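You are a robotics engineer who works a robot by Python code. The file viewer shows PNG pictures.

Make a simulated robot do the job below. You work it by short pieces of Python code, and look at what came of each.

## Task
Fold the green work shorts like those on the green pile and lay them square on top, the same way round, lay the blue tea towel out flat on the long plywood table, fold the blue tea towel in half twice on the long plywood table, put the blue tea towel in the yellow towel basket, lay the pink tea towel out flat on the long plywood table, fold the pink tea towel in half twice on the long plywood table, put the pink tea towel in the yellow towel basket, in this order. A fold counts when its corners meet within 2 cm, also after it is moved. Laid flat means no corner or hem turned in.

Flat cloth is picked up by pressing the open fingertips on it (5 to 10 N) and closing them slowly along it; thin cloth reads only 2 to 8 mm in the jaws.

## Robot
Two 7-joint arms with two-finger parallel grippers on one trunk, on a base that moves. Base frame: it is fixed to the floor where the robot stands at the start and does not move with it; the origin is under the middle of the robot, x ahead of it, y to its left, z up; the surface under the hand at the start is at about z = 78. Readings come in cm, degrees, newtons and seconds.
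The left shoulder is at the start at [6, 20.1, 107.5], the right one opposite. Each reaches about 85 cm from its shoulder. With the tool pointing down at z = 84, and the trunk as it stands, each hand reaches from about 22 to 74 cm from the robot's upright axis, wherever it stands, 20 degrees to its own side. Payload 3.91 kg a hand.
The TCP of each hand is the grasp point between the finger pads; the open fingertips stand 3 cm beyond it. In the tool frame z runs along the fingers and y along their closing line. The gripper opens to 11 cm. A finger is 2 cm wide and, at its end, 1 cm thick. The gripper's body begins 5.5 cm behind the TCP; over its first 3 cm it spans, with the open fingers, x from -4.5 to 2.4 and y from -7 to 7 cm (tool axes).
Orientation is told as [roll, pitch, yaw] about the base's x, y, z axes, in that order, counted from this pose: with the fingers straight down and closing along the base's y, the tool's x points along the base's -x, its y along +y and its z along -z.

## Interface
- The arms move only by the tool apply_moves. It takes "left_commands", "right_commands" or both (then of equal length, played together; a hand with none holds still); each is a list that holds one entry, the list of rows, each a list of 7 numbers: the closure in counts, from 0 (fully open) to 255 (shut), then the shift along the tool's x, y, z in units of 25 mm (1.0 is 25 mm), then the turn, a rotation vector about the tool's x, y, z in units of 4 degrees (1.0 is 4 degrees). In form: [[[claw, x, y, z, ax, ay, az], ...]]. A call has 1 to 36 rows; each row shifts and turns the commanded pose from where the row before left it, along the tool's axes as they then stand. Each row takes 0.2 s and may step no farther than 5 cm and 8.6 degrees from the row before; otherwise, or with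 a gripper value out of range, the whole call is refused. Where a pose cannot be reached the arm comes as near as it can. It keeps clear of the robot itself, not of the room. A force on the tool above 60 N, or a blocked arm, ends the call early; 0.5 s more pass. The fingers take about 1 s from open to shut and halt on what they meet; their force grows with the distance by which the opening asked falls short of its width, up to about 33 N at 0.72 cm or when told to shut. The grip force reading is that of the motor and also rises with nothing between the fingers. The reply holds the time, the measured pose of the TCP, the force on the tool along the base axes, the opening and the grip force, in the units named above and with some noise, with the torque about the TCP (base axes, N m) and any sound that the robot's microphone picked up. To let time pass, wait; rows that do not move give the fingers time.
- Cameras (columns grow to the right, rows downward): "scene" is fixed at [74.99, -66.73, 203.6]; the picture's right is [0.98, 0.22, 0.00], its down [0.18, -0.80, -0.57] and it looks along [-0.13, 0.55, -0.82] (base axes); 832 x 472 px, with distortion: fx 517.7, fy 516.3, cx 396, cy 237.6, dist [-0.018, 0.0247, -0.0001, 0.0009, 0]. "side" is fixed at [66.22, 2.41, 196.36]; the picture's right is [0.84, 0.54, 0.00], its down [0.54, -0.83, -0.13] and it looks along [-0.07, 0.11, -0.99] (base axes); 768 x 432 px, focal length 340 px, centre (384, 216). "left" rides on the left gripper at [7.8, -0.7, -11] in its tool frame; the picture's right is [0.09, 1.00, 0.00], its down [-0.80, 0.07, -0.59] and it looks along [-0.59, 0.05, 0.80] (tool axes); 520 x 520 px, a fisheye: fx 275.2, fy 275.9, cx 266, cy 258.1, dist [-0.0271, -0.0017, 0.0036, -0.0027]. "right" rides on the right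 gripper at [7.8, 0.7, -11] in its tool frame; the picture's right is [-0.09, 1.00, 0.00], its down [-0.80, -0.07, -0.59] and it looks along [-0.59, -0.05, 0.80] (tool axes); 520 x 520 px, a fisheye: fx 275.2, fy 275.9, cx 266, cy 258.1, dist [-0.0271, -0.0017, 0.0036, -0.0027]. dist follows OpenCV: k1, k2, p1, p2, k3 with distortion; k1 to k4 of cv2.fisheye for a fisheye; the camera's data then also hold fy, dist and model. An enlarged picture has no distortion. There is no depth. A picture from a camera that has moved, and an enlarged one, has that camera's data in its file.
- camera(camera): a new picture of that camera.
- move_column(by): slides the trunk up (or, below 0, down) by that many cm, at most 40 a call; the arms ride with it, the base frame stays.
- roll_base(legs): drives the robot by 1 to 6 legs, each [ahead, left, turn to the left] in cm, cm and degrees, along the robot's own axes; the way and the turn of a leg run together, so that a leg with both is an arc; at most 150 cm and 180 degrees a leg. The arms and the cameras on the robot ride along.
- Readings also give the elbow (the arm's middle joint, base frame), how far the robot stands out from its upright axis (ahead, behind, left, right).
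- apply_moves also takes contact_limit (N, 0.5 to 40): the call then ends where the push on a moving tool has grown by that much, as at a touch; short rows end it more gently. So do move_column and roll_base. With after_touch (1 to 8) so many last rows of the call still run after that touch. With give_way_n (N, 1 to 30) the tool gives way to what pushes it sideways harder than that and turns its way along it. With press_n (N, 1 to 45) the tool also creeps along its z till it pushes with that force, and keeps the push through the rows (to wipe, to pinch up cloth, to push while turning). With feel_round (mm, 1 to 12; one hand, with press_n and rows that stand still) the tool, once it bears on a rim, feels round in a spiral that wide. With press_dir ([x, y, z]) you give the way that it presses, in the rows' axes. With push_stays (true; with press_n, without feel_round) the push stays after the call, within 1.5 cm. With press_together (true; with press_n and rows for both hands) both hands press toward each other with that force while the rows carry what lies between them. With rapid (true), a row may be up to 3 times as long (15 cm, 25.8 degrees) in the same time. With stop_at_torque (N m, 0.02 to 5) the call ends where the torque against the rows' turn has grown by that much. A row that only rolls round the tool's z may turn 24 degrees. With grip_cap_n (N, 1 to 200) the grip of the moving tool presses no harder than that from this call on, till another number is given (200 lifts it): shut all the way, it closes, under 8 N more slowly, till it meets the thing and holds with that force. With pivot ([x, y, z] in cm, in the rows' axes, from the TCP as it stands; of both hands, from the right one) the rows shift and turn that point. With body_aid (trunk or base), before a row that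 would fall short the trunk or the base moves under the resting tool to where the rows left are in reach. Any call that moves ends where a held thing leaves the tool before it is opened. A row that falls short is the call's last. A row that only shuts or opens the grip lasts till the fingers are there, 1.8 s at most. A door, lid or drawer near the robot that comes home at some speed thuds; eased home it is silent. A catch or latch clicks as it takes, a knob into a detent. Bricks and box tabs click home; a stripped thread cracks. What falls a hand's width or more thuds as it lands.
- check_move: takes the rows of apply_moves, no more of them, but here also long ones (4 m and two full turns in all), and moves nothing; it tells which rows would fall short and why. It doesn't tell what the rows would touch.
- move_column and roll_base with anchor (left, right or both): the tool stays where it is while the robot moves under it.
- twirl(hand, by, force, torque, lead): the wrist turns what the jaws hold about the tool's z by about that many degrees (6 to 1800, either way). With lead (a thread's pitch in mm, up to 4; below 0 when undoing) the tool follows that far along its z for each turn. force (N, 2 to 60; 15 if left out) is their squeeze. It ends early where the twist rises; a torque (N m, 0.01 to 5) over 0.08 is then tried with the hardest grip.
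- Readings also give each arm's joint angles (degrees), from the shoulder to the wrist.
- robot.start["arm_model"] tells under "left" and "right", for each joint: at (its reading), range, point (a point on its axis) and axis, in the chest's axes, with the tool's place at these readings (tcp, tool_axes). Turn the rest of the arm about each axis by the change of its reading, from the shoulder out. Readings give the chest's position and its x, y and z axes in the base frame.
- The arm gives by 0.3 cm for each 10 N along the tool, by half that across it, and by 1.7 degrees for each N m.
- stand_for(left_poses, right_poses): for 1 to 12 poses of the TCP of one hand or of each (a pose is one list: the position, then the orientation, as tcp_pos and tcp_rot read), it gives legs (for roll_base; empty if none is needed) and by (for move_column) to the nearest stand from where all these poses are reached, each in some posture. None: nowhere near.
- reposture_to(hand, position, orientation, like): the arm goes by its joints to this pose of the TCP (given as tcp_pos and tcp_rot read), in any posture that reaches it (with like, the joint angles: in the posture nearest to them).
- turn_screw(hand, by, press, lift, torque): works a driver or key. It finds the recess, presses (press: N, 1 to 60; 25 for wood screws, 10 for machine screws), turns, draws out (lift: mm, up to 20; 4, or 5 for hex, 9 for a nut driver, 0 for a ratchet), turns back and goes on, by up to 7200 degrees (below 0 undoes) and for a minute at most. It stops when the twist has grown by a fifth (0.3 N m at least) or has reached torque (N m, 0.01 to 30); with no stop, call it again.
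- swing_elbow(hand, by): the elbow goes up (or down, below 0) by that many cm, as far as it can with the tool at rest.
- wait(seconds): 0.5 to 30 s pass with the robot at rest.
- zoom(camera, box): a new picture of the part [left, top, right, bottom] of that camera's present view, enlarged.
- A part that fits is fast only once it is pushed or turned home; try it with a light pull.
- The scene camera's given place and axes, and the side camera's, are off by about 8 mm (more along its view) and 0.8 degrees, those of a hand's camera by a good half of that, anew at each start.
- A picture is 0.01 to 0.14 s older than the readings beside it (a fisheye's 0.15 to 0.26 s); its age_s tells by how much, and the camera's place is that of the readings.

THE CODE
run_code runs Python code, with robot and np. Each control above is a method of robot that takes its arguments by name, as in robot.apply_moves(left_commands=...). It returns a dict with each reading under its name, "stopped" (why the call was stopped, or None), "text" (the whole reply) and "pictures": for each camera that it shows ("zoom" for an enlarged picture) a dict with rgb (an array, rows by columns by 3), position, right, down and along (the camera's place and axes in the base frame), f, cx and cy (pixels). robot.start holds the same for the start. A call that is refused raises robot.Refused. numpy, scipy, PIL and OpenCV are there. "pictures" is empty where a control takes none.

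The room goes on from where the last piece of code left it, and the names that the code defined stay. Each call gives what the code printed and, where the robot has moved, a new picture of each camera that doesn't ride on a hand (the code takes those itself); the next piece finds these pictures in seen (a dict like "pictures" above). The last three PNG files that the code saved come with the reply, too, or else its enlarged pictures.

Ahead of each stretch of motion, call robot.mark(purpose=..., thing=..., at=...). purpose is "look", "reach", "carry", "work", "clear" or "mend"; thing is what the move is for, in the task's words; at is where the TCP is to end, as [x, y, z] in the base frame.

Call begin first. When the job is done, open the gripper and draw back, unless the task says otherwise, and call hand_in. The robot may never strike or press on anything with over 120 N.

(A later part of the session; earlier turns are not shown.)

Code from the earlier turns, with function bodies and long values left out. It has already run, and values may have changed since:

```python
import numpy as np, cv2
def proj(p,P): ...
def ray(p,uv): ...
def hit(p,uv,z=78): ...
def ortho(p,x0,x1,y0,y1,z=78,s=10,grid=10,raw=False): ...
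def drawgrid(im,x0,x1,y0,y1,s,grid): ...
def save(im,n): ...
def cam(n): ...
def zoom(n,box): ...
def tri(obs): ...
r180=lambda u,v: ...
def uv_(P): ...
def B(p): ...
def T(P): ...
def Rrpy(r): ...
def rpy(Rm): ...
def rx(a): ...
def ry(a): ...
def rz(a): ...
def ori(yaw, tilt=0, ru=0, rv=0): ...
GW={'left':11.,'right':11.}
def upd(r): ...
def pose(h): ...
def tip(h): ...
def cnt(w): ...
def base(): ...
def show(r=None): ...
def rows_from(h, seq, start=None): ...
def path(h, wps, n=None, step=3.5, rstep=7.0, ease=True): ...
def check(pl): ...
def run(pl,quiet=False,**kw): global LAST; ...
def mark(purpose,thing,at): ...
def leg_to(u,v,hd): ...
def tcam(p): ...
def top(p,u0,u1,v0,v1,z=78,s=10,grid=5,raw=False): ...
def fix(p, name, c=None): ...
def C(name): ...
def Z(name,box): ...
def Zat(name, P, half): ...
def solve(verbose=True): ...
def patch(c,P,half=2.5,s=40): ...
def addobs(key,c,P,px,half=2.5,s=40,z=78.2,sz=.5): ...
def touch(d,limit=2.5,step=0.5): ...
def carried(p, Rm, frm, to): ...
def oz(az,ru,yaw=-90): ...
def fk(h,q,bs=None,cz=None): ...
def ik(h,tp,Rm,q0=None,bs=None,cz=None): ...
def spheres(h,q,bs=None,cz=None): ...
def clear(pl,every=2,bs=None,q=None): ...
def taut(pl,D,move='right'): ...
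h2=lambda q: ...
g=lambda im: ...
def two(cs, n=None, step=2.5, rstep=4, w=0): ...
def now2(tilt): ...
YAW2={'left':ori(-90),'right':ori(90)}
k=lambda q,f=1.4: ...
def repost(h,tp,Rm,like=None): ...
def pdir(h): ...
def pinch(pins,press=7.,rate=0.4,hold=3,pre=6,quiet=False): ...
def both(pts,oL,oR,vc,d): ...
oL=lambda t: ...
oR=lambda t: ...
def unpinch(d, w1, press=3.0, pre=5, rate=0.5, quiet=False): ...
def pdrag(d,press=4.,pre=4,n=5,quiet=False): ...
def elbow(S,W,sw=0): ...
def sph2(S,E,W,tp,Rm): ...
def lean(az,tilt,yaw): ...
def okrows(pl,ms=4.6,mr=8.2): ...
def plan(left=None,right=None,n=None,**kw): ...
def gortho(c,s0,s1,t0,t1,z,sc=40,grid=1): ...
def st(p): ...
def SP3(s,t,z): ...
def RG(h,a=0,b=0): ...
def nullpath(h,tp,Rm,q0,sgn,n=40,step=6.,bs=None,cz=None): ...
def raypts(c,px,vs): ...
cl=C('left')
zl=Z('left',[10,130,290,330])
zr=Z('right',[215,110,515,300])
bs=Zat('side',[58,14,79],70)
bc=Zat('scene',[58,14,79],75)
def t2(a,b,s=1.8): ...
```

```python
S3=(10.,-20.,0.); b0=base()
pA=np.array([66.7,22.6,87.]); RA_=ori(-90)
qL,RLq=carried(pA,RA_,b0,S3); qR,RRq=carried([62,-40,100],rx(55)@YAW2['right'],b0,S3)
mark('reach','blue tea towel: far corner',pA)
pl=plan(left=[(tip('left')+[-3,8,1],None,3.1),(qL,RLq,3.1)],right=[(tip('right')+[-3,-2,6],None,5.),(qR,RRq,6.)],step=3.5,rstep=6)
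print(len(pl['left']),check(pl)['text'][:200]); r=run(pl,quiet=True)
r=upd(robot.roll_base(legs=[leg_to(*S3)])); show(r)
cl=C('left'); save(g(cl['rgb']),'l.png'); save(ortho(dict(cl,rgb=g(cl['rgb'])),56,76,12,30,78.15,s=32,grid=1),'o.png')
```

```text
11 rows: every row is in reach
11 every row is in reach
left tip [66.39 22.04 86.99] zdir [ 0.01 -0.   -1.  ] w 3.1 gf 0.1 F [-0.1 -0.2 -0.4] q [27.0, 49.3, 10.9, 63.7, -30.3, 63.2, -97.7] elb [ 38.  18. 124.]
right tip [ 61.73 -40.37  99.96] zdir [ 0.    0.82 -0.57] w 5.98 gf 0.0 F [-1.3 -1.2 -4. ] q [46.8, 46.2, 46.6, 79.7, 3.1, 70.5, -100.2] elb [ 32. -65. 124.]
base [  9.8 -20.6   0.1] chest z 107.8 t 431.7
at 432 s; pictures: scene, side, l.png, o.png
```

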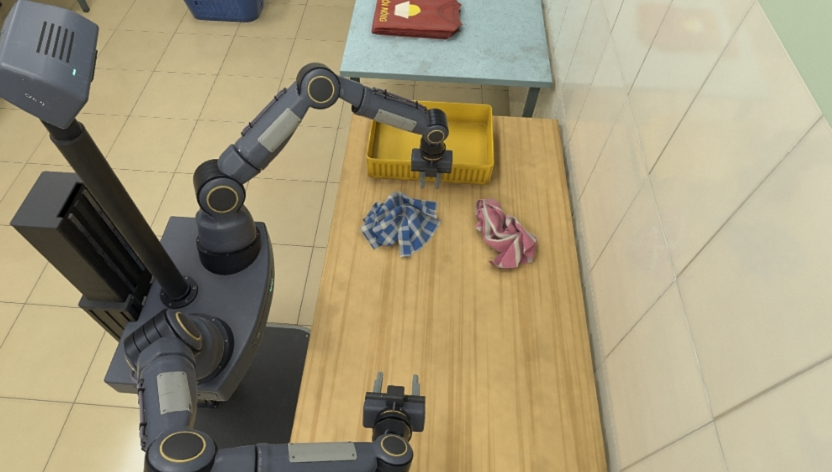

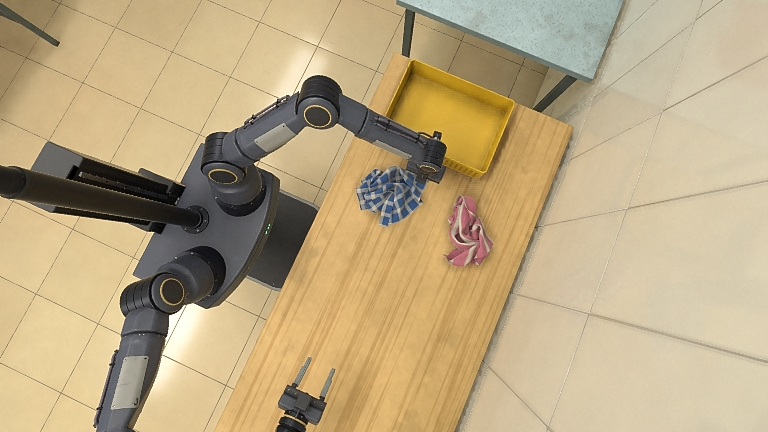

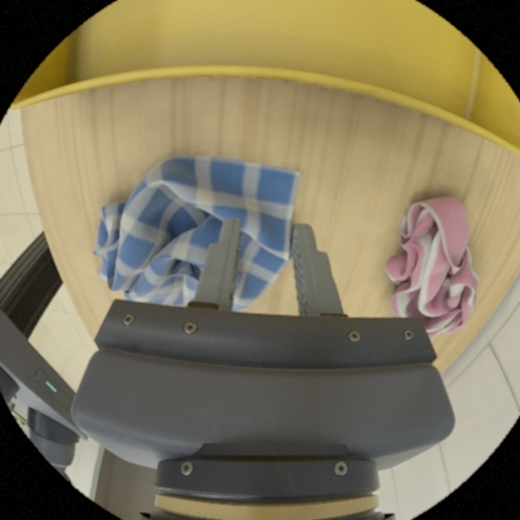

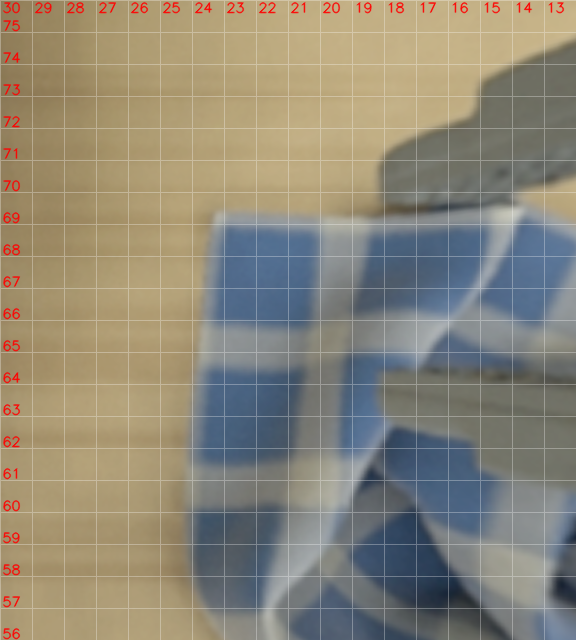

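```python
print('rim',hit(cl,(266,72),88))
Rp=ori(-96)
pl=plan(left=[((66.6,22.45,81),Rp,3.2),((66.6,22.45,78.7),Rp,3.2)],step=1.8); r=run(pl,quiet=True)
mark('work','blue tea towel: pinch the corner',[65.2,22.6,78.2])
r=pinch({'left':rz(-6)@np.array([-1.,0,0])},press=7.,rate=0.45,hold=3,pre=4)
z=Zat('left',[65.5,22.8,79],60); save(g(z['rgb']),'z.png')
```

```text
rim [65.68521497 31.31203897 88.        ]
left tip [65.48 22.57 78.19] zdir [ 0.01 -0.   -1.  ] w 0.0 gf 1.8 F [ 2.  -0.7  6.9] q [30.3, 57.1, 9.9, 65.0, -33.1, 53.4, -102.8] elb [ 40.  20. 120.]
right tip [ 61.72 -40.35  99.98] zdir [ 0.    0.82 -0.57] w 5.98 gf 0.1 F [-1.3 -1.1 -4.1] q [46.8, 46.2, 46.5, 79.7, 3.1, 70.5, -100.2] elb [ 32. -65. 124.]
base [  9.8 -20.6   0.1] chest z 107.8 t 436.7
at 437 s; pictures: scene, side, z.png
```

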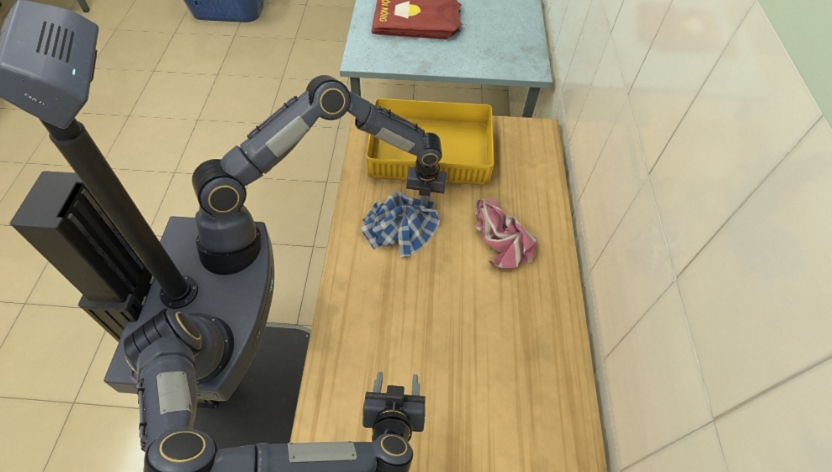

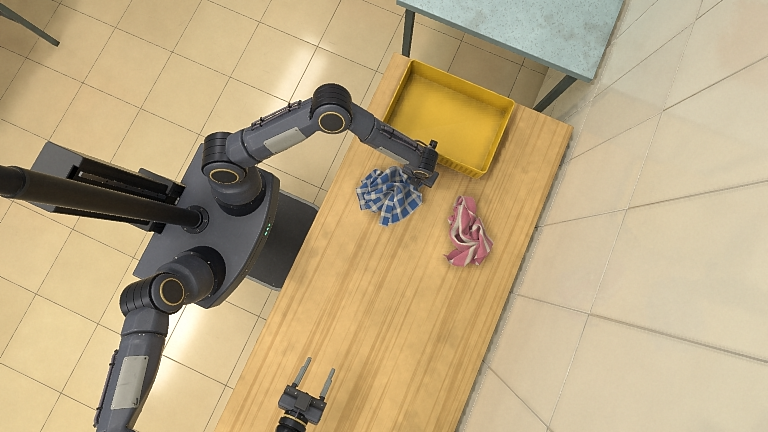

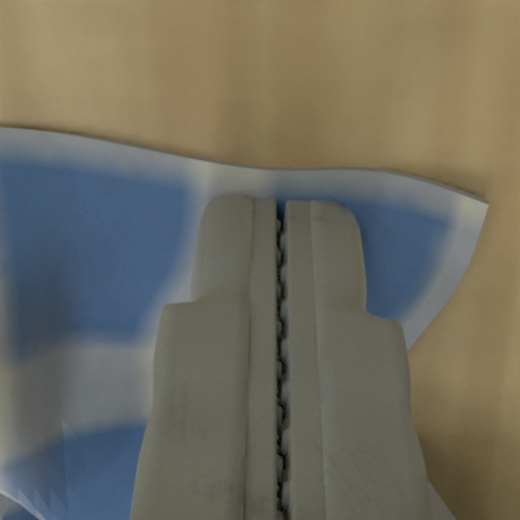

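```python
mark('mend','blue tea towel: pinch the corner with a wider bite',[65.2,23,78.2])
p=tip('left')
pl=plan(left=[(p+[0,0,1.4],Rp,0.),((65.3,22.9,80),Rp,6.)],n=6); pl['left']+=[pl['left'][-1]]; r=run(pl)
z=Zat('left',[65.5,22.5,78.5],90); save(g(z['rgb']),'z.png'); save(ortho(dict(z,rgb=g(z['rgb'])),58,72,16,28,78.15,s=45,grid=1),'o.png')
```

```text
left tip [65.07 22.94 79.71] zdir [-0.01 -0.   -1.  ] w 5.98 gf 0.0 F [-0.7 -0.3 -0.3] q [30.3, 55.3, 10.2, 65.3, -32.7, 55.6, -103.3] elb [ 40.  20. 121.]
right tip [ 61.72 -40.31  99.99] zdir [ 0.    0.82 -0.57] w 5.98 gf 0.1 F [-1.3 -1.  -3.8] q [46.8, 46.2, 46.6, 79.7, 3.1, 70.5, -100.2] elb [ 32. -65. 124.]
base [  9.8 -20.6   0.1] chest z 107.8 t 438.3
at 438 s; pictures: scene, side, z.png, o.png
```

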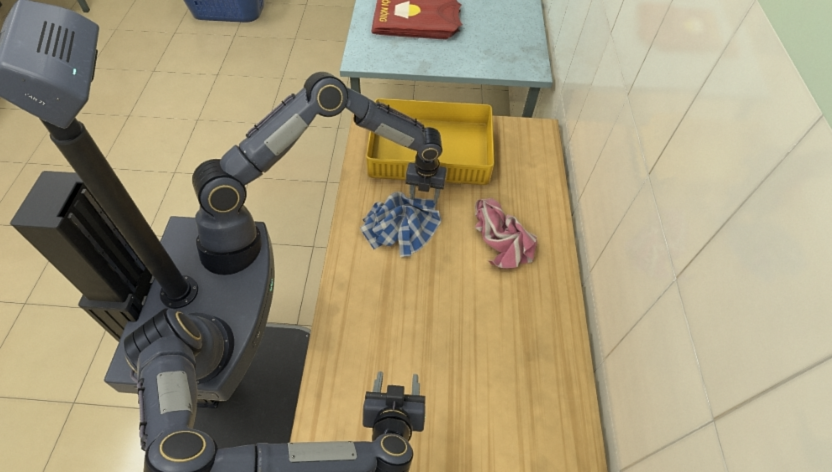

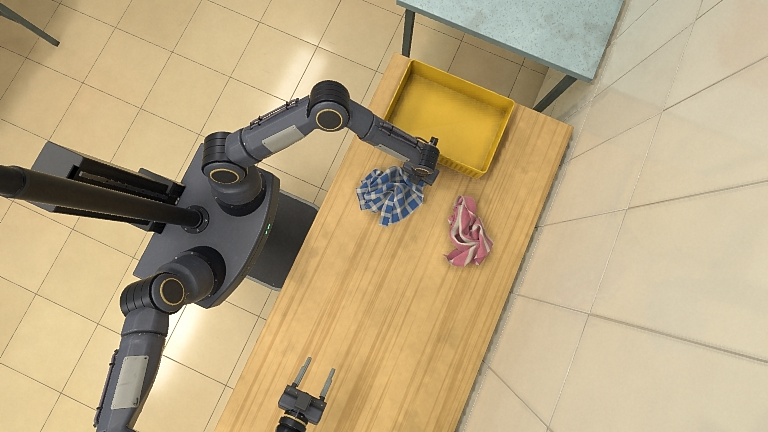

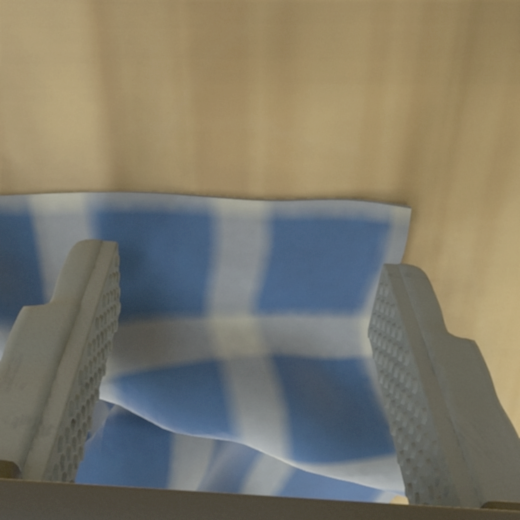

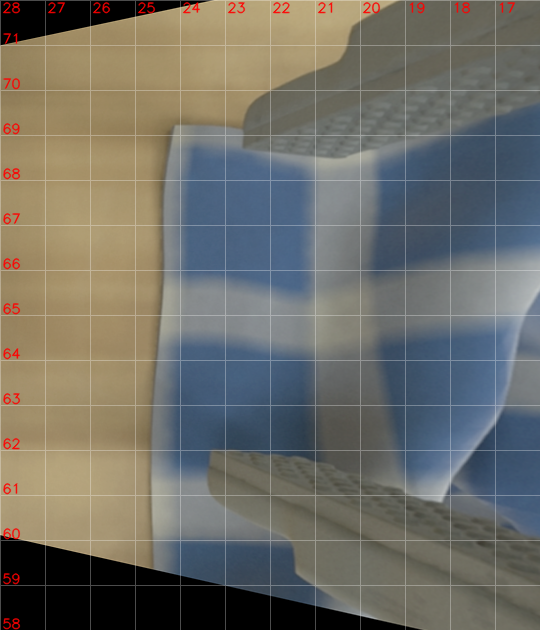

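```python
Rp=ori(-93)
pl=plan(left=[((65.1,23.3,78.55),Rp,6.)],n=3); r=run(pl,quiet=True)
r=pinch({'left':None},press=9.,rate=0.45,hold=3,pre=4)
z=Zat('left',[65.2,23.5,79.5],60); save(g(z['rgb']),'z.png')
```

```text
left tip [65.31 23.28 78.19] zdir [ 0.01  0.   -1.  ] w 0.28 gf 8.8 F [ 1.3 -1.4  9.1] q [30.6, 57.2, 9.3, 64.2, -32.4, 53.8, -100.9] elb [ 40.  20. 120.]
right tip [ 61.71 -40.36  99.98] zdir [ 0.    0.82 -0.57] w 5.98 gf 0.0 F [-1.4 -1.1 -4.1] q [46.8, 46.2, 46.5, 79.7, 3.1, 70.5, -100.2] elb [ 32. -65. 124.]
base [  9.8 -20.6   0.1] chest z 107.8 t 448.8
at 449 s; pictures: scene, side, z.png
```

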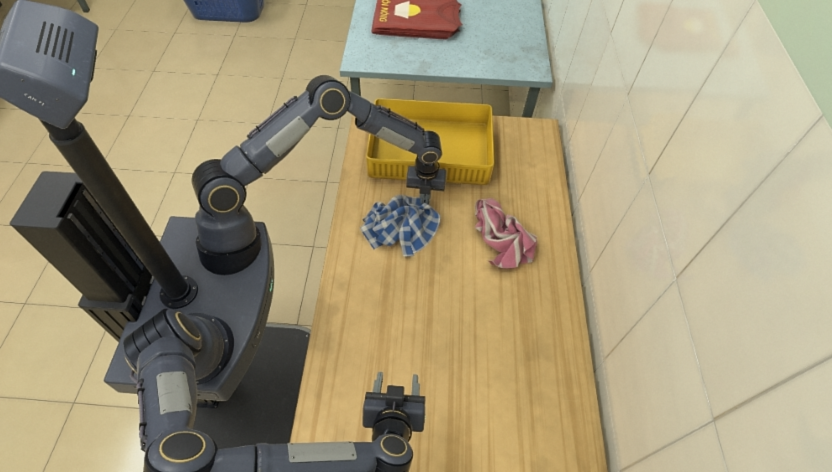

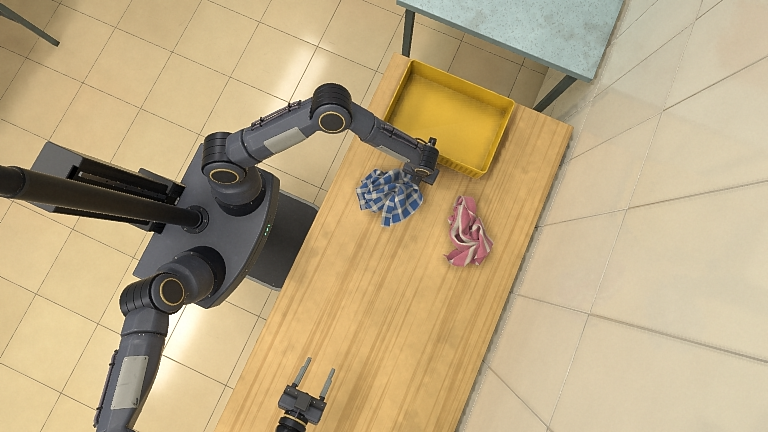

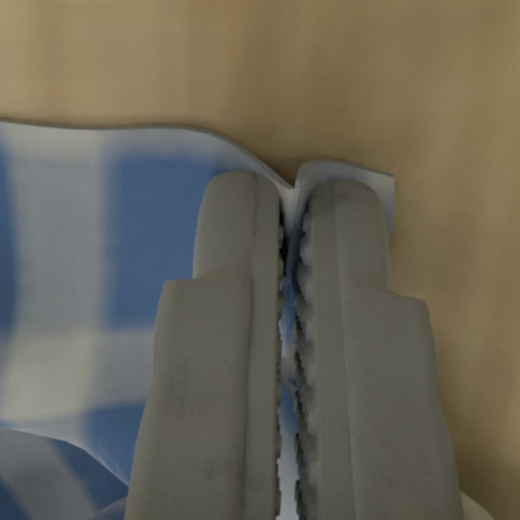

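```python
def pinch(pins,press=9.,rate=0.5,pre=4,quiet=False,wend=0.25):
    n=int(max(np.ceil((GW[h]-1.3)/rate) for h in pins)); pl={}
    for h,dr in pins.items():
        p=tip(h); Rm=pose(h)[1]; w0=GW[h]; s=[(p,Rm,w0)]*pre
        ws=list(np.linspace(w0,1.3,n+1)[1:])+[0,0,0,0]; wa=[w0]+list(np.linspace(w0,1.3,n+1)[1:])+[(1.3+wend)/2,wend,wend]
        for w,a in zip(ws,wa): s.append((p+(0 if dr is None else np.asarray(dr,float)*(w0-a)/2),Rm,w))
        pl[h]=s
    return run(pl,press_n=press,press_dir=[float(x) for x in np.mean([pdir(h) for h in pins],0)],quiet=quiet)
mark('carry','blue tea towel',[62,-8,137])
pl=plan(left=[((64.5,21,88),ori(-90),0),((62,12,108),ori(-60,5),0),((61,0,126),ori(-22,22),0),((62,-8,137),ori(0,38),0)],step=3.,rstep=6)
print(len(pl['left']),check(pl)['text'][:200]); r=run(pl)
cr=C('right'); save(g(cr['rgb'])[::-1,::-1].copy(),'r.png')
```

```text
25 rows: every row is in reach
25 every row is in reach
left tip [ 62.2   -7.94 136.53] zdir [ 0.61 -0.   -0.8 ] w 0.28 gf 8.3 F [ 0.2  0.7 -1.3] q [-28.6, 17.8, 12.1, 54.3, -40.0, 86.9, 26.6] elb [ 25.   6. 140.]
right tip [ 61.72 -40.38  99.97] zdir [ 0.    0.82 -0.57] w 5.98 gf 0.2 F [-1.3 -1.  -4.1] q [46.8, 46.2, 46.5, 79.6, 3.1, 70.5, -100.2] elb [ 32. -65. 124.]
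base [  9.8 -20.6   0.1] chest z 107.8 t 455.0
at 456 s; pictures: scene, side, r.png
```

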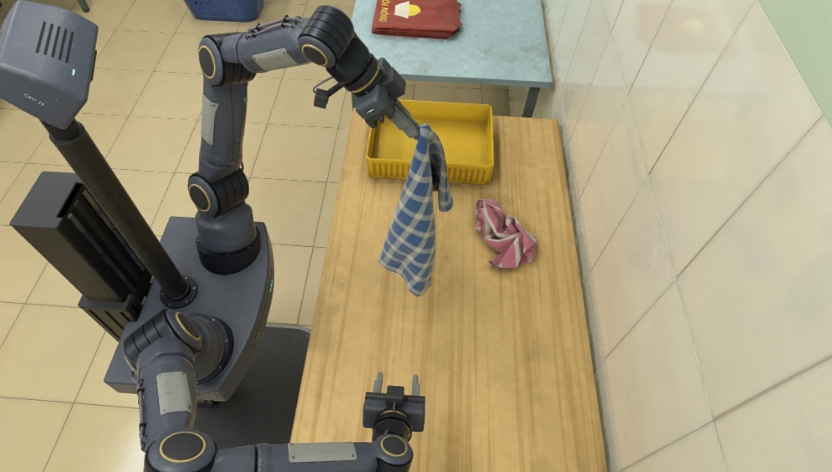

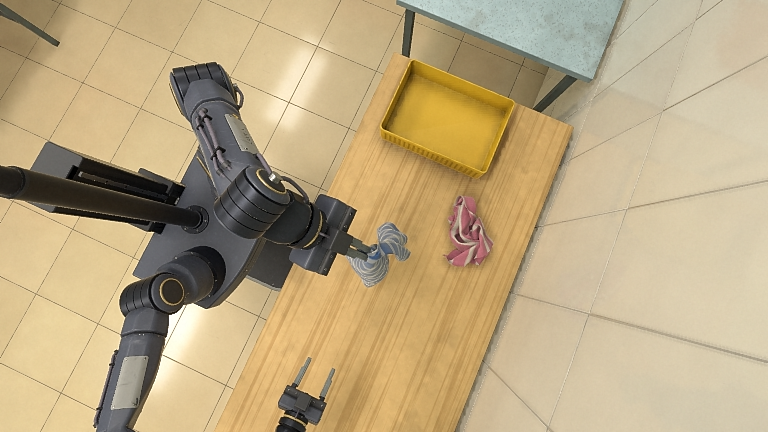

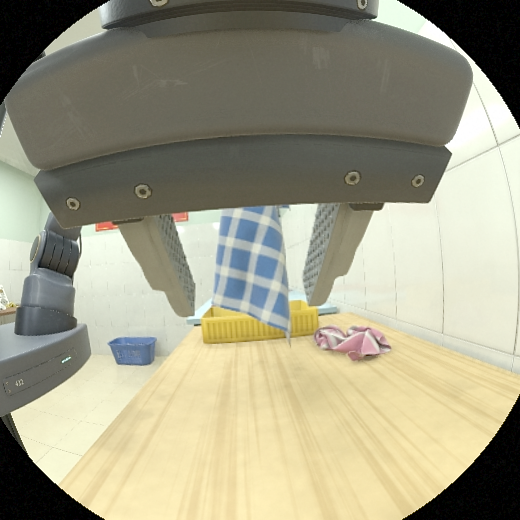

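```python
hs=Z('scene',[300,110,540,310]); hd=Z('side',[330,205,430,300]); hr=Z('right',[215,155,325,325])
save(cv2.resize(g(hs['rgb']),None,fx=1.8,fy=1.8,interpolation=cv2.INTER_CUBIC),'a.png')
save(cv2.resize(g(hd['rgb']),None,fx=1.5,fy=1.5,interpolation=cv2.INTER_CUBIC),'b.png')
save(cv2.resize(hr['rgb'],None,fx=1.8,fy=1.8,interpolation=cv2.INTER_CUBIC),'c.png')
```

```text
at 458 s; pictures: a.png, b.png, c.png
```

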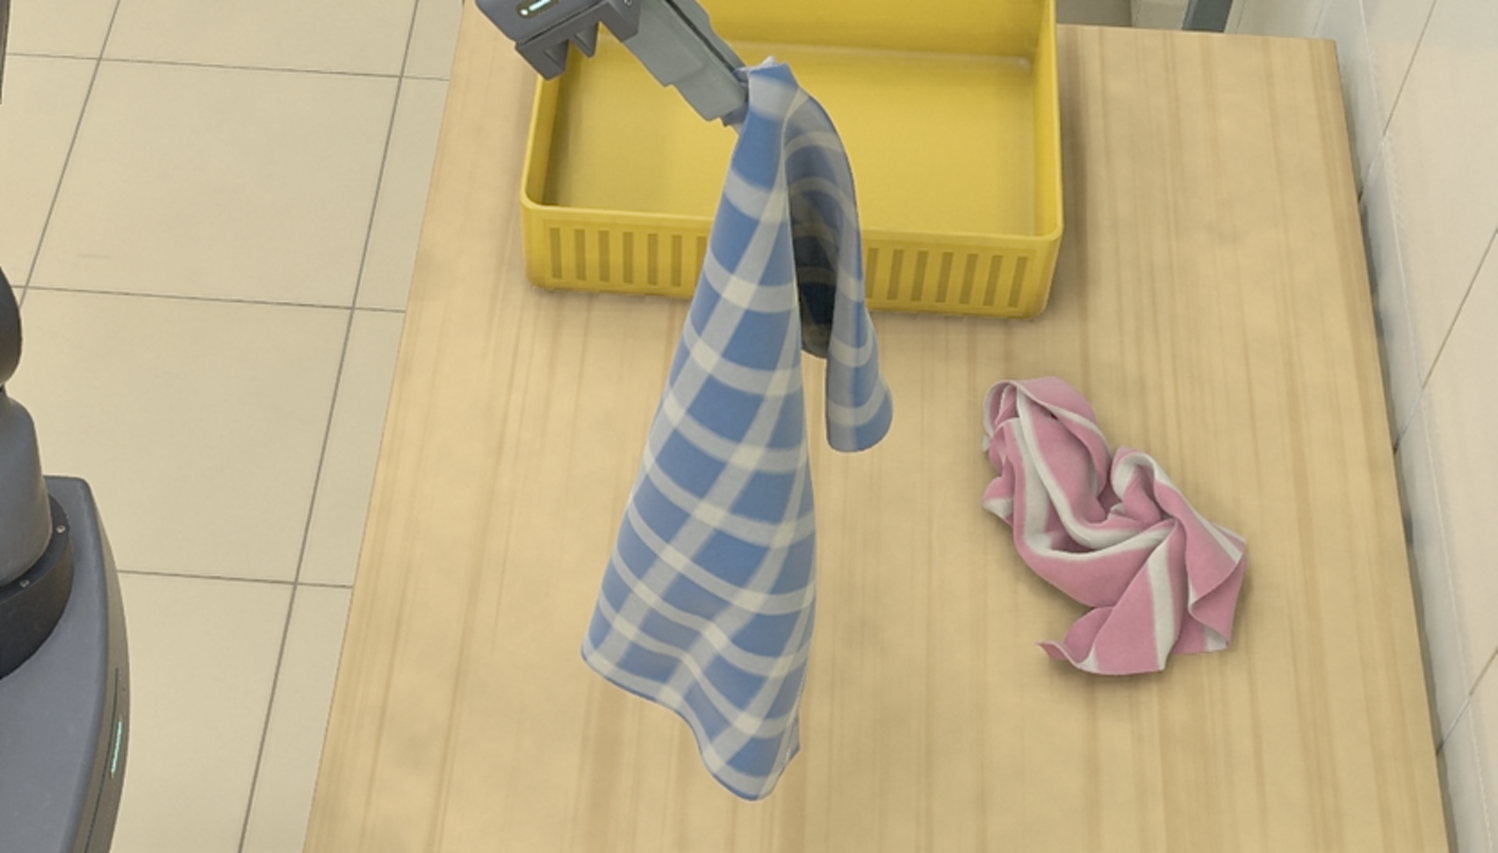

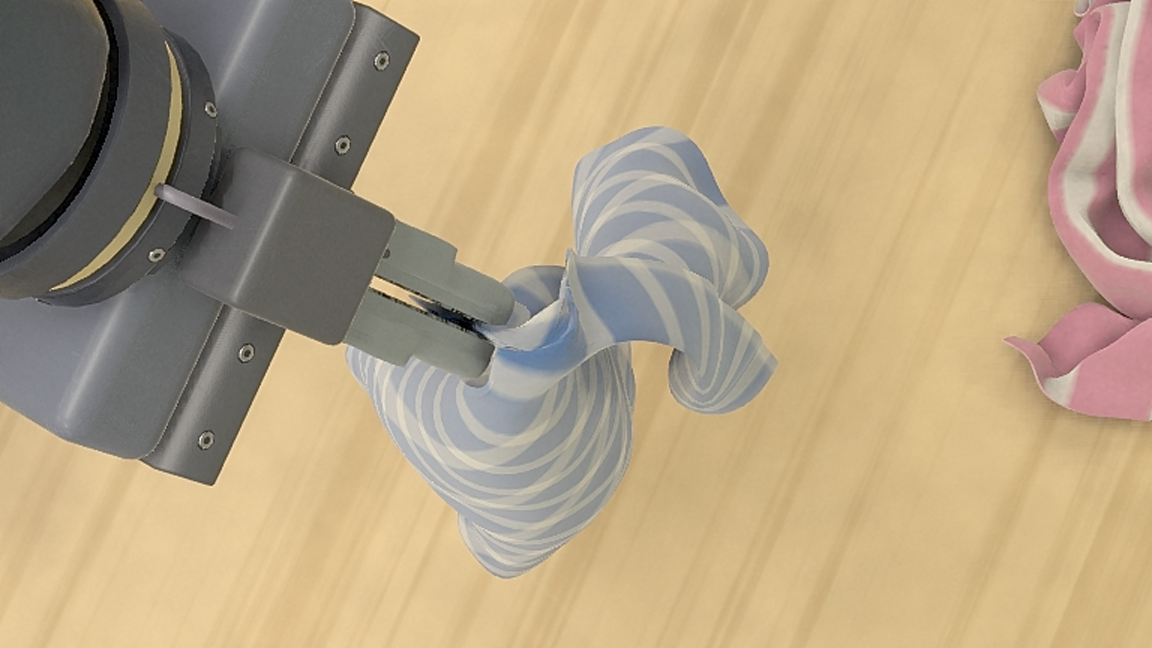

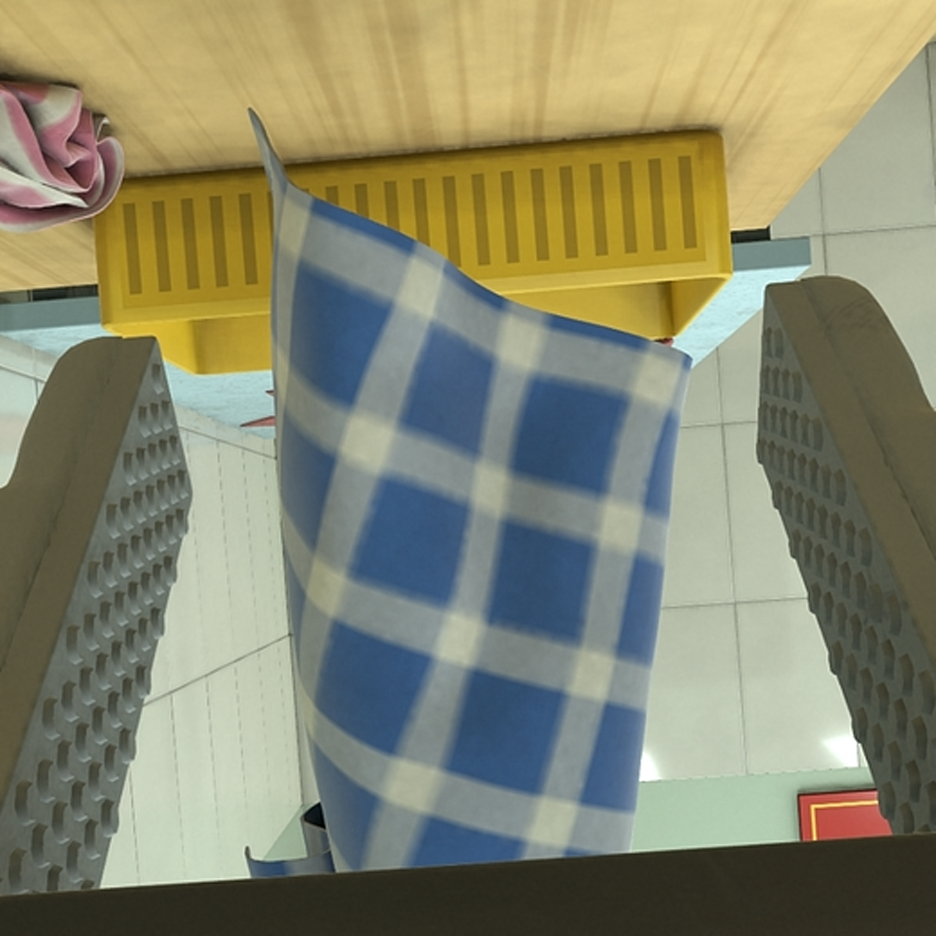

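```python
def tt(*a):
    P,e=tri([(c,(p[0]/s,p[1]/s)) for c,p,s in a]); return np.round(P,1),e
print('C',tt((hs,(798,752),1.8),(hr,(250,108),1.8)))
print('lowfold',tt((hs,(755,799),1.8),(hr,(292,183),1.8),(hd,(505,577),1.5)))
print('near',tt((hs,(582,655),1.8),(hr,(691,355),1.8),(hd,(347,355),1.5)))
print('B?',tt((hs,(893,412),1.8),(hd,(776,362),1.5)), tt((hs,(893,412),1.8),(hr,(247,847),1.8)))
print('Bfold',tt((hs,(845,451),1.8),(hd,(715,413),1.5)))
hs2=Z('scene',[405,160,485,225]); hd2=Z('side',[372,215,418,270])
save(cv2.resize(g(hs2['rgb']),None,fx=1.4,fy=1.4,interpolation=cv2.INTER_CUBIC),'a.png')
save(cv2.resize(g(hd2['rgb']),None,fx=1.5,fy=1.5,interpolation=cv2.INTER_CUBIC),'b.png')
cl=C('left'); save(g(cl['rgb']),'l.png')
```

```text
C (array([ 68.4, -12.3,  88.2]), [0.05, 0.05])
lowfold (array([ 66.1, -17.9,  92. ]), [0.18, 0.44, 0.32])
near (array([ 55.7, -11.7,  96.5]), [0.06, 0.04, 0.02])
B? (array([ 71.7,  -5. , 111.9]), [0.03, 0.03]) (array([ 71.7,  -4.9, 111.8]), [0.02, 0.02])
Bfold (array([ 69.8,  -7.6, 111.7]), [0.55, 0.55])
at 458 s; pictures: a.png, b.png, l.png
```

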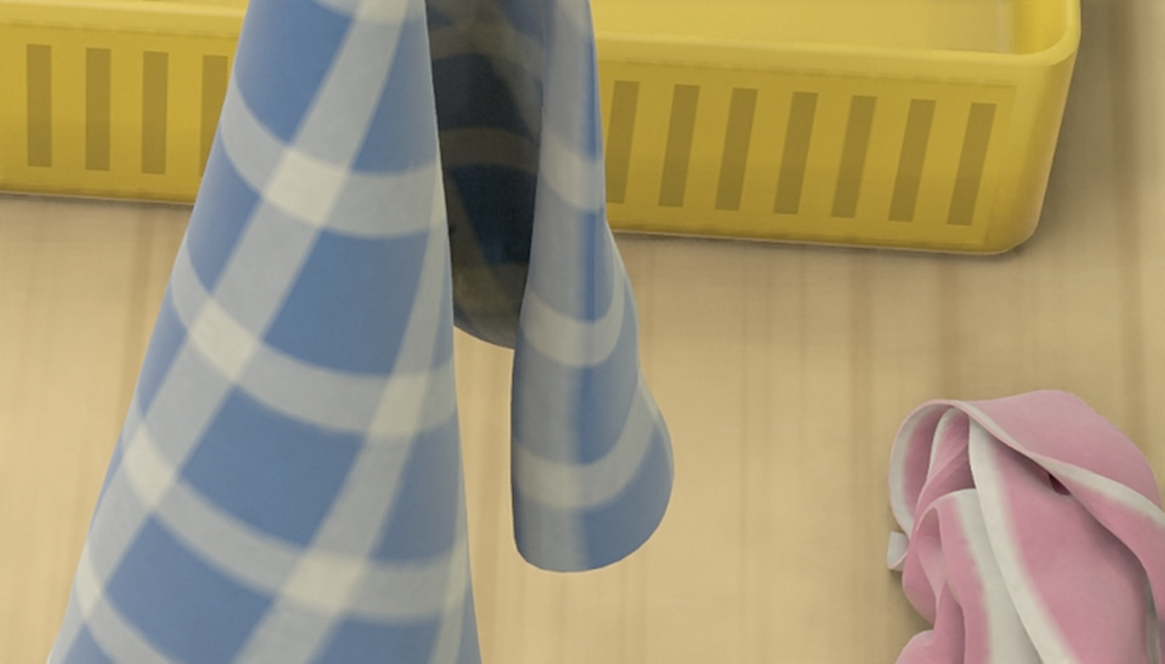

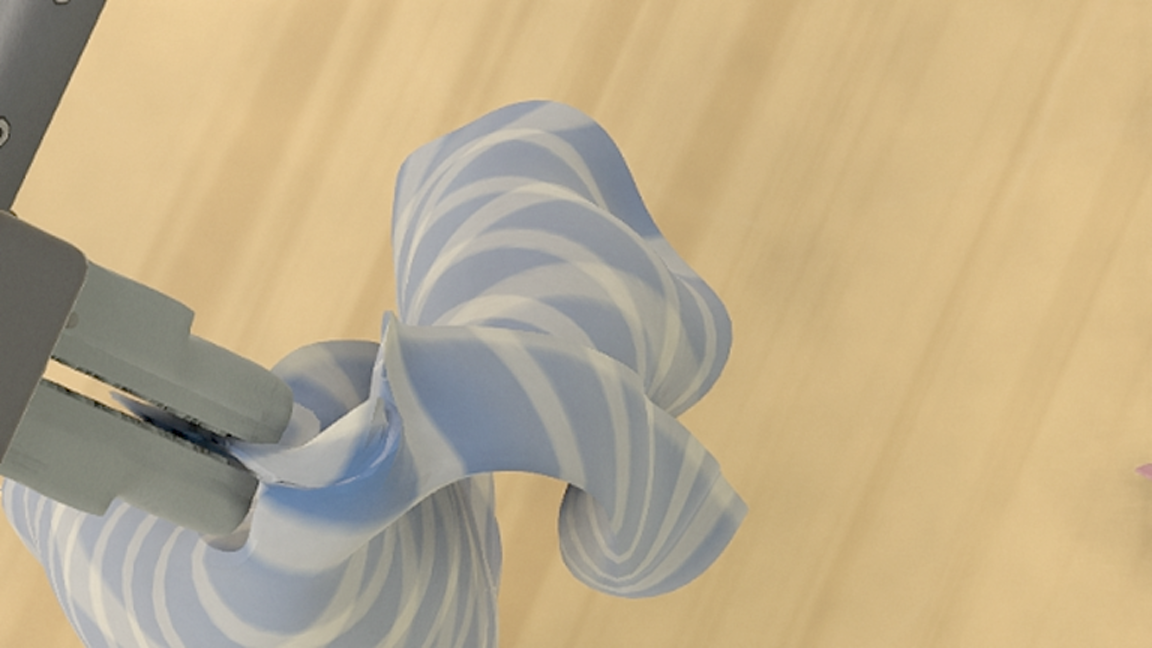

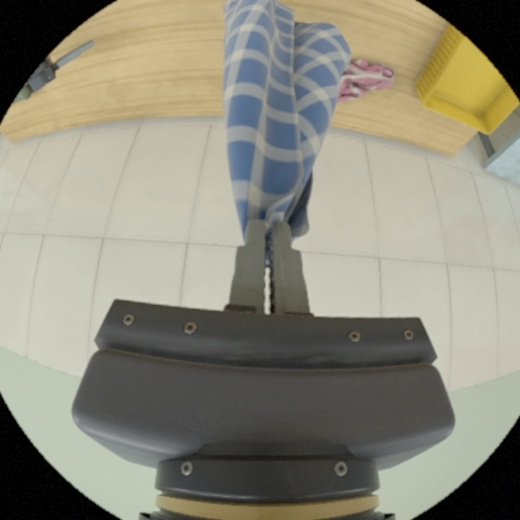

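```python
hl=Z('left',[200,0,360,110]); save(cv2.resize(g(hl['rgb']),None,fx=1.8,fy=1.8,interpolation=cv2.INTER_CUBIC),'a.png')
for P in([55.7,-11.7,96.5],[68.4,-12.3,88.2],[62,-6,96]): print(proj(hl,P)*1.8)
print(hit(hd2,(330/1.5,342/1.5),98),hl['position'])
```

```text
[ 330.79185867 -379.2462341 ]
[323.88944421 266.15973491]
[528.33034113 117.88004485]
[61.6634428  -4.95366708 98.        ] [ 46.6818329   -8.66843513 142.57159947]
at 458 s; pictures: a.png
```

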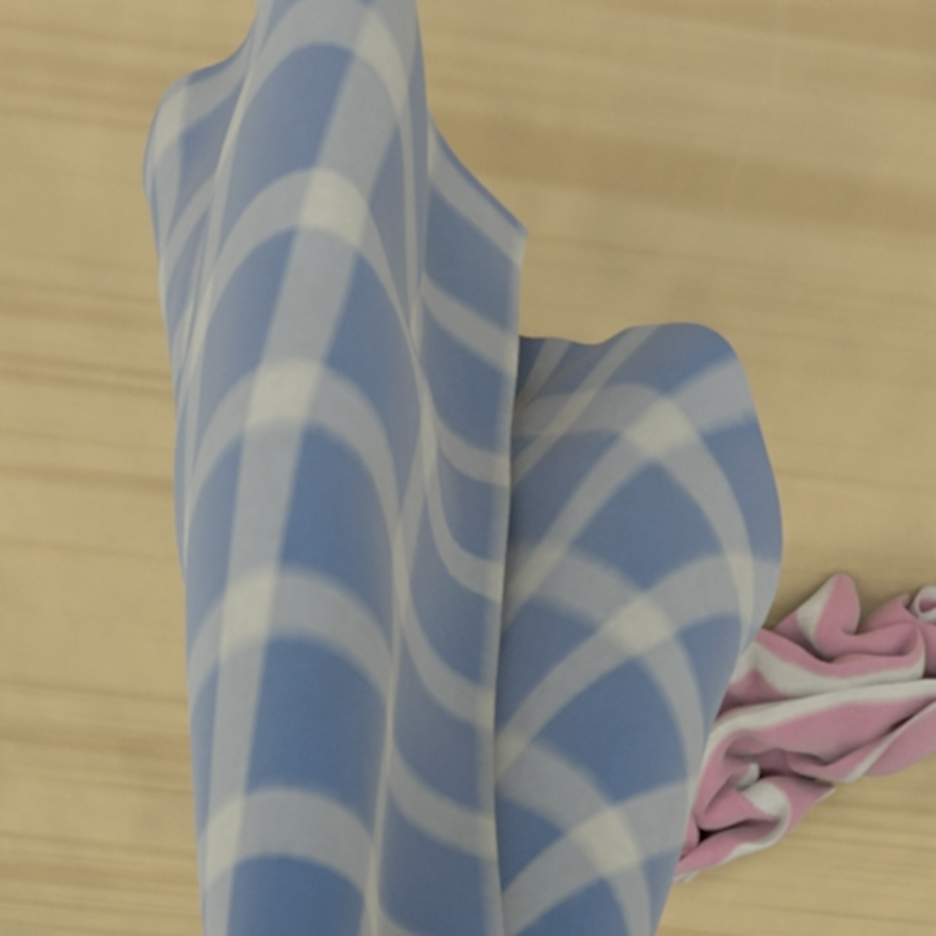

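```python
for z in(96,97,98): print(z,np.round(hit(hl,(527/1.8,232/1.8),z),1),np.round(hit(hl,(430/1.8,120/1.8),z),1),np.round(hit(hl,(430/1.8,120/1.8),z+.5),1))
for px in((520,337),(600,343),(690,322),(745,375),(782,540)):
    o=np.array(hl['position']); d=hit(hl,(px[0]/1.8,px[1]/1.8),90)-o
    print(px,[np.round(o+d*(z-o[2])/d[2],1) for z in(100,104,108)])
for px in((540,100),(405,160),(730,330),(675,415)): print('side',px,[np.round(hit(hd2,(px[0]/1.5,px[1]/1.5),z),1) for z in(100,104,108)])
```

```text
96 [64.1 -5.6 96. ] [62.3 -8.8 96. ] [62.1 -8.8 96.5]
97 [63.7 -5.7 97. ] [61.9 -8.8 97. ] [61.8 -8.8 97.5]
98 [63.3 -5.7 98. ] [61.6 -8.8 98. ] [61.4 -8.8 98.5]
(520, 337) [array([ 64.6,  -5.7, 100. ]), array([ 62.9,  -5.9, 104. ]), array([ 61.2,  -6.2, 108. ])]
(600, 343) [array([ 64.5,  -3.3, 100. ]), array([ 62.8,  -3.8, 104. ]), array([ 61.2,  -4.3, 108. ])]
(690, 322) [array([ 63.9,  -0.8, 100. ]), array([ 62.3,  -1.5, 104. ]), array([ 60.6,  -2.3, 108. ])]
(745, 375) [array([ 64.8,   1.3, 100. ]), array([ 63.1,   0.3, 104. ]), array([ 61.4,  -0.6, 108. ])]
(782, 540) [array([ 68.6,   4.2, 100. ]), array([ 66.5,   3. , 104. ]), array([ 64.4,   1.8, 108. ])]
side (540, 100) [array([ 64. ,   2.4, 100. ]), array([ 64.1,   2. , 104. ]), array([ 64.2,   1.6, 108. ])]
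side (405, 160) [array([ 61.6,  -0.2, 100. ]), array([ 61.8,  -0.5, 104. ]), array([ 62. ,  -0.9, 108. ])]
side (730, 330) [array([ 70.5,  -0.8, 100. ]), array([ 70.3,  -1.1, 104. ]), array([ 70.1,  -1.4, 108. ])]
side (675, 415) [array([ 70.1,  -3.3, 100. ]), array([ 69.9,  -3.4, 104. ]), array([ 69.7,  -3.6, 108. ])]
at 458 s; pictures: none, as the robot has not moved
```

```python
mark('reach','blue tea towel: second corner',[52,-14,103])
RH=rx(80)@YAW2['right']
pl=plan(left=[((61.5,-8,133),ori(-80,0,0,25),0),((61,-8,129.5),ori(-165,0,0,15),0)],right=[((53,-29,103),RH,6.)],step=3.,rstep=7)
print(len(pl['left']),check(pl)['text'][:300]); clear(pl,5)
r=run(pl)
hs=Z('scene',[280,130,520,330]); hr=C('right')
save(cv2.resize(g(hs['rgb']),None,fx=1.5,fy=1.5,interpolation=cv2.INTER_CUBIC),'a.png'); save(cv2.resize(hr['rgb'],None,fx=1.6,fy=1.6,interpolation=cv2.INTER_CUBIC),'c.png')
```

```text
26 rows: every row is in reach
26 every row is in reach
row, arm-arm gap, ik err [(0, 29.3, 0.0), (5, 29.3, 0.0), (10, 29.3, 0.0), (15, 29.3, 0.0), (20, 29.3, 0.0), (25, 29.3, 0.0)]
{'left': array([ -14.,   29.,   32.,   46.,  -41.,  106., -137.]), 'right': array([  58.,   53.,   60.,  106.,   20.,   53., -111.])}
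left tip [ 60.97  -7.93 129.57] zdir [ 0.27 -0.   -0.96] w 0.28 gf 8.5 F [-0.4  0.4 -0.8] q [-14.4, 28.5, 32.3, 47.0, -41.6, 105.7, -137.0] elb [ 31.   6. 137.]
right tip [ 53.01 -28.98 102.96] zdir [ 0.01  0.98 -0.18] w 5.98 gf 0.2 F [-1.1 -2.  -5. ] q [58.8, 52.0, 60.0, 106.8, 20.3, 52.7, -111.6] elb [ 29. -69. 120.]
base [  9.8 -20.6   0.1] chest z 107.77 t 463.5
at 465 s; pictures: scene, side, a.png, c.png
```

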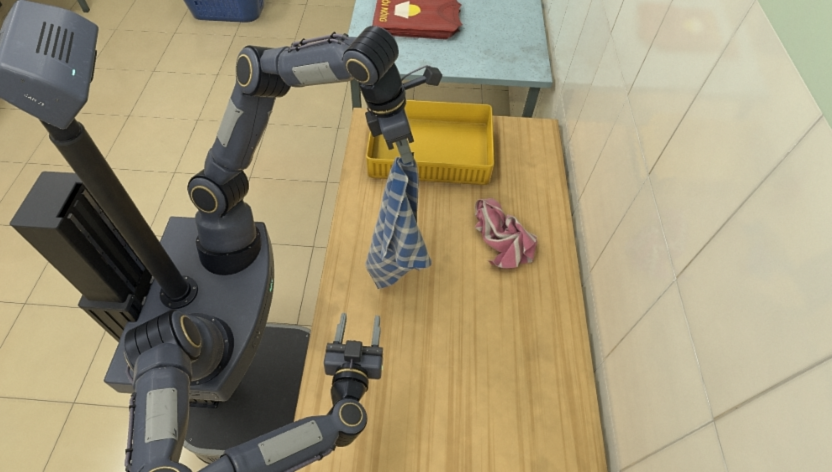

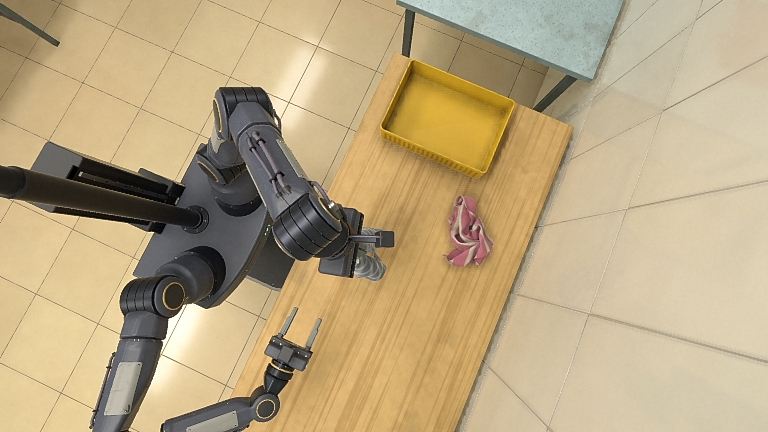

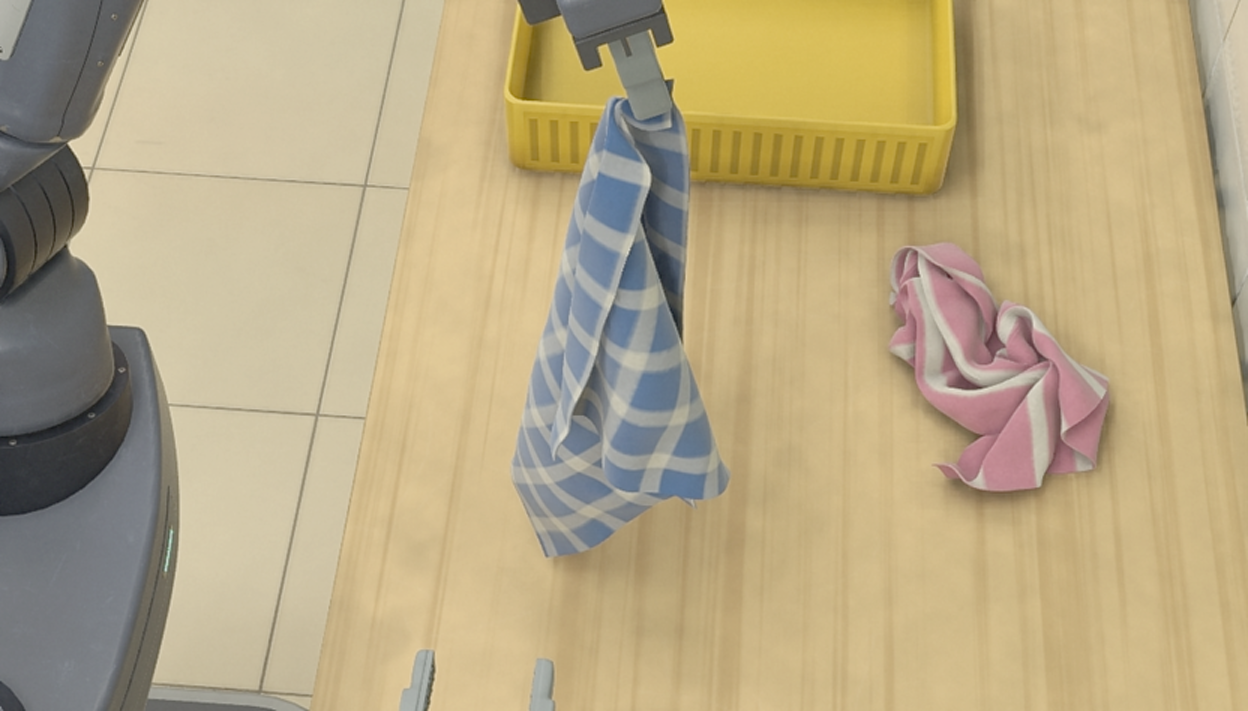

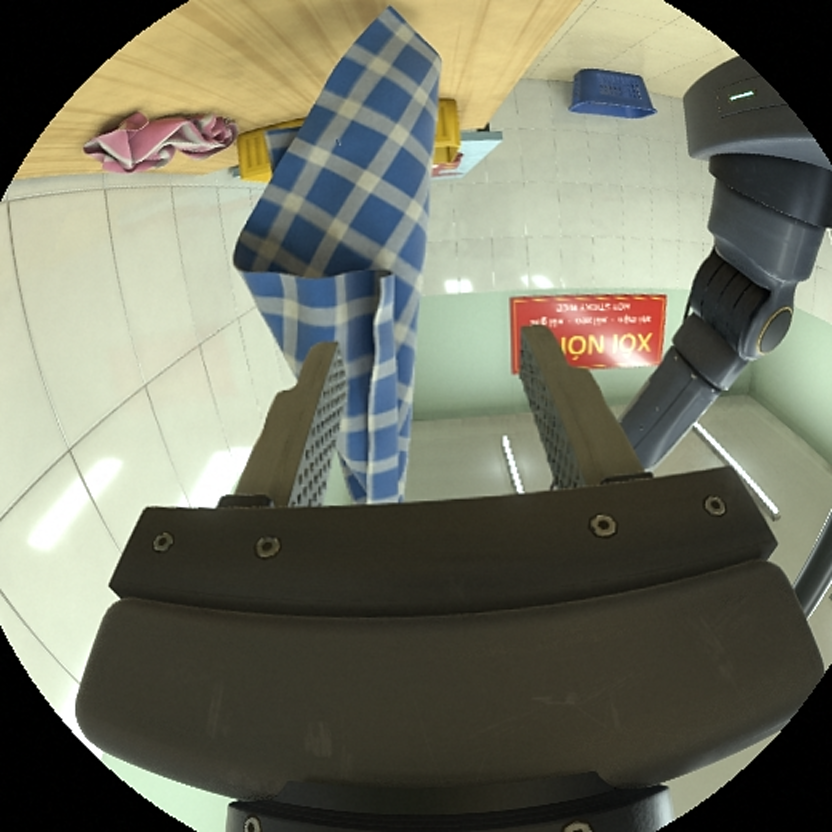

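```python
hs=Zat('scene',[55,-14,103],42); hr=Z('right',[195,130,295,260])
save(np.hstack([g(hs['rgb']),np.pad(g(hr['rgb']),((0,0),(0,0),(0,0)))[:472]]),'a.png')
```

```text
Traceback (most recent call last):
  File "code164", line 2, in <module>
    save(np.hstack([g(hs['rgb']),np.pad(g(hr['rgb']),((0,0),(0,0),(0,0)))[:472]]),'a.png')
         ~~~~~~~~~^^^^^^^^^^^^^^^^^^^^^^^^^^^^^^^^^^^^^^^^^^^^^^^^^^^^^^^^^^^^^^^
ValueError: all the input array dimensions except for the concatenation axis must match exactly, but along dimension 0, the array at index 0 has size 474 and the array at index 1 has size 472
at 465 s; pictures: 777_zoom.png, 778_zoom.png
```

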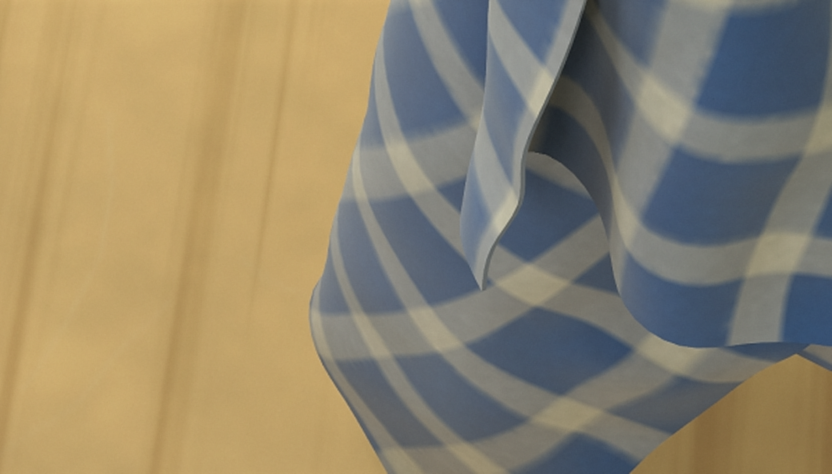

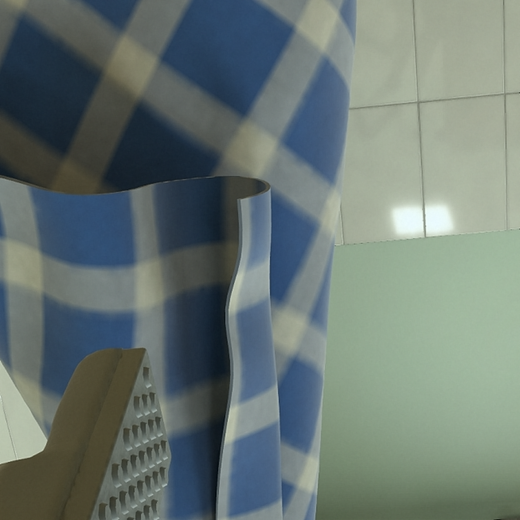

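```python
print('B',tt((hs,(483,290),1),(hr,(240,199),1)))
print('edge up',tt((hs,(520,205),1),(hr,(228,310),1)))
print('edge up2',tt((hs,(553,80),1),(hr,(226,435),1)))
print('bottom edge',tt((hs,(462,235),1),(hr,(271,190),1)))
print('curl back',tt((hs,(535,152),1),(hr,(228,176),1)))
print('next lobe',tt((hs,(612,255),1),(hr,(135,189),1)),tt((hs,(680,346),1),(hr,(70,193),1)))
```

```text
B (array([ 56.5, -14.6, 102.1]), [0.03, 0.03])
edge up (array([ 57.3, -14.2, 105.3]), [0.04, 0.04])
edge up2 (array([ 58.1, -13.6, 109.4]), [0.03, 0.03])
bottom edge (array([ 55.8, -13.1, 102.1]), [0.09, 0.09])
curl back (array([ 57.3, -10.6, 102. ]), [0.06, 0.06])
next lobe (array([ 59.5, -13.2, 101.8]), [0.12, 0.12]) (array([ 61. , -15.3, 101.4]), [0.11, 0.11])
at 465 s; pictures: none, as the robot has not moved
```

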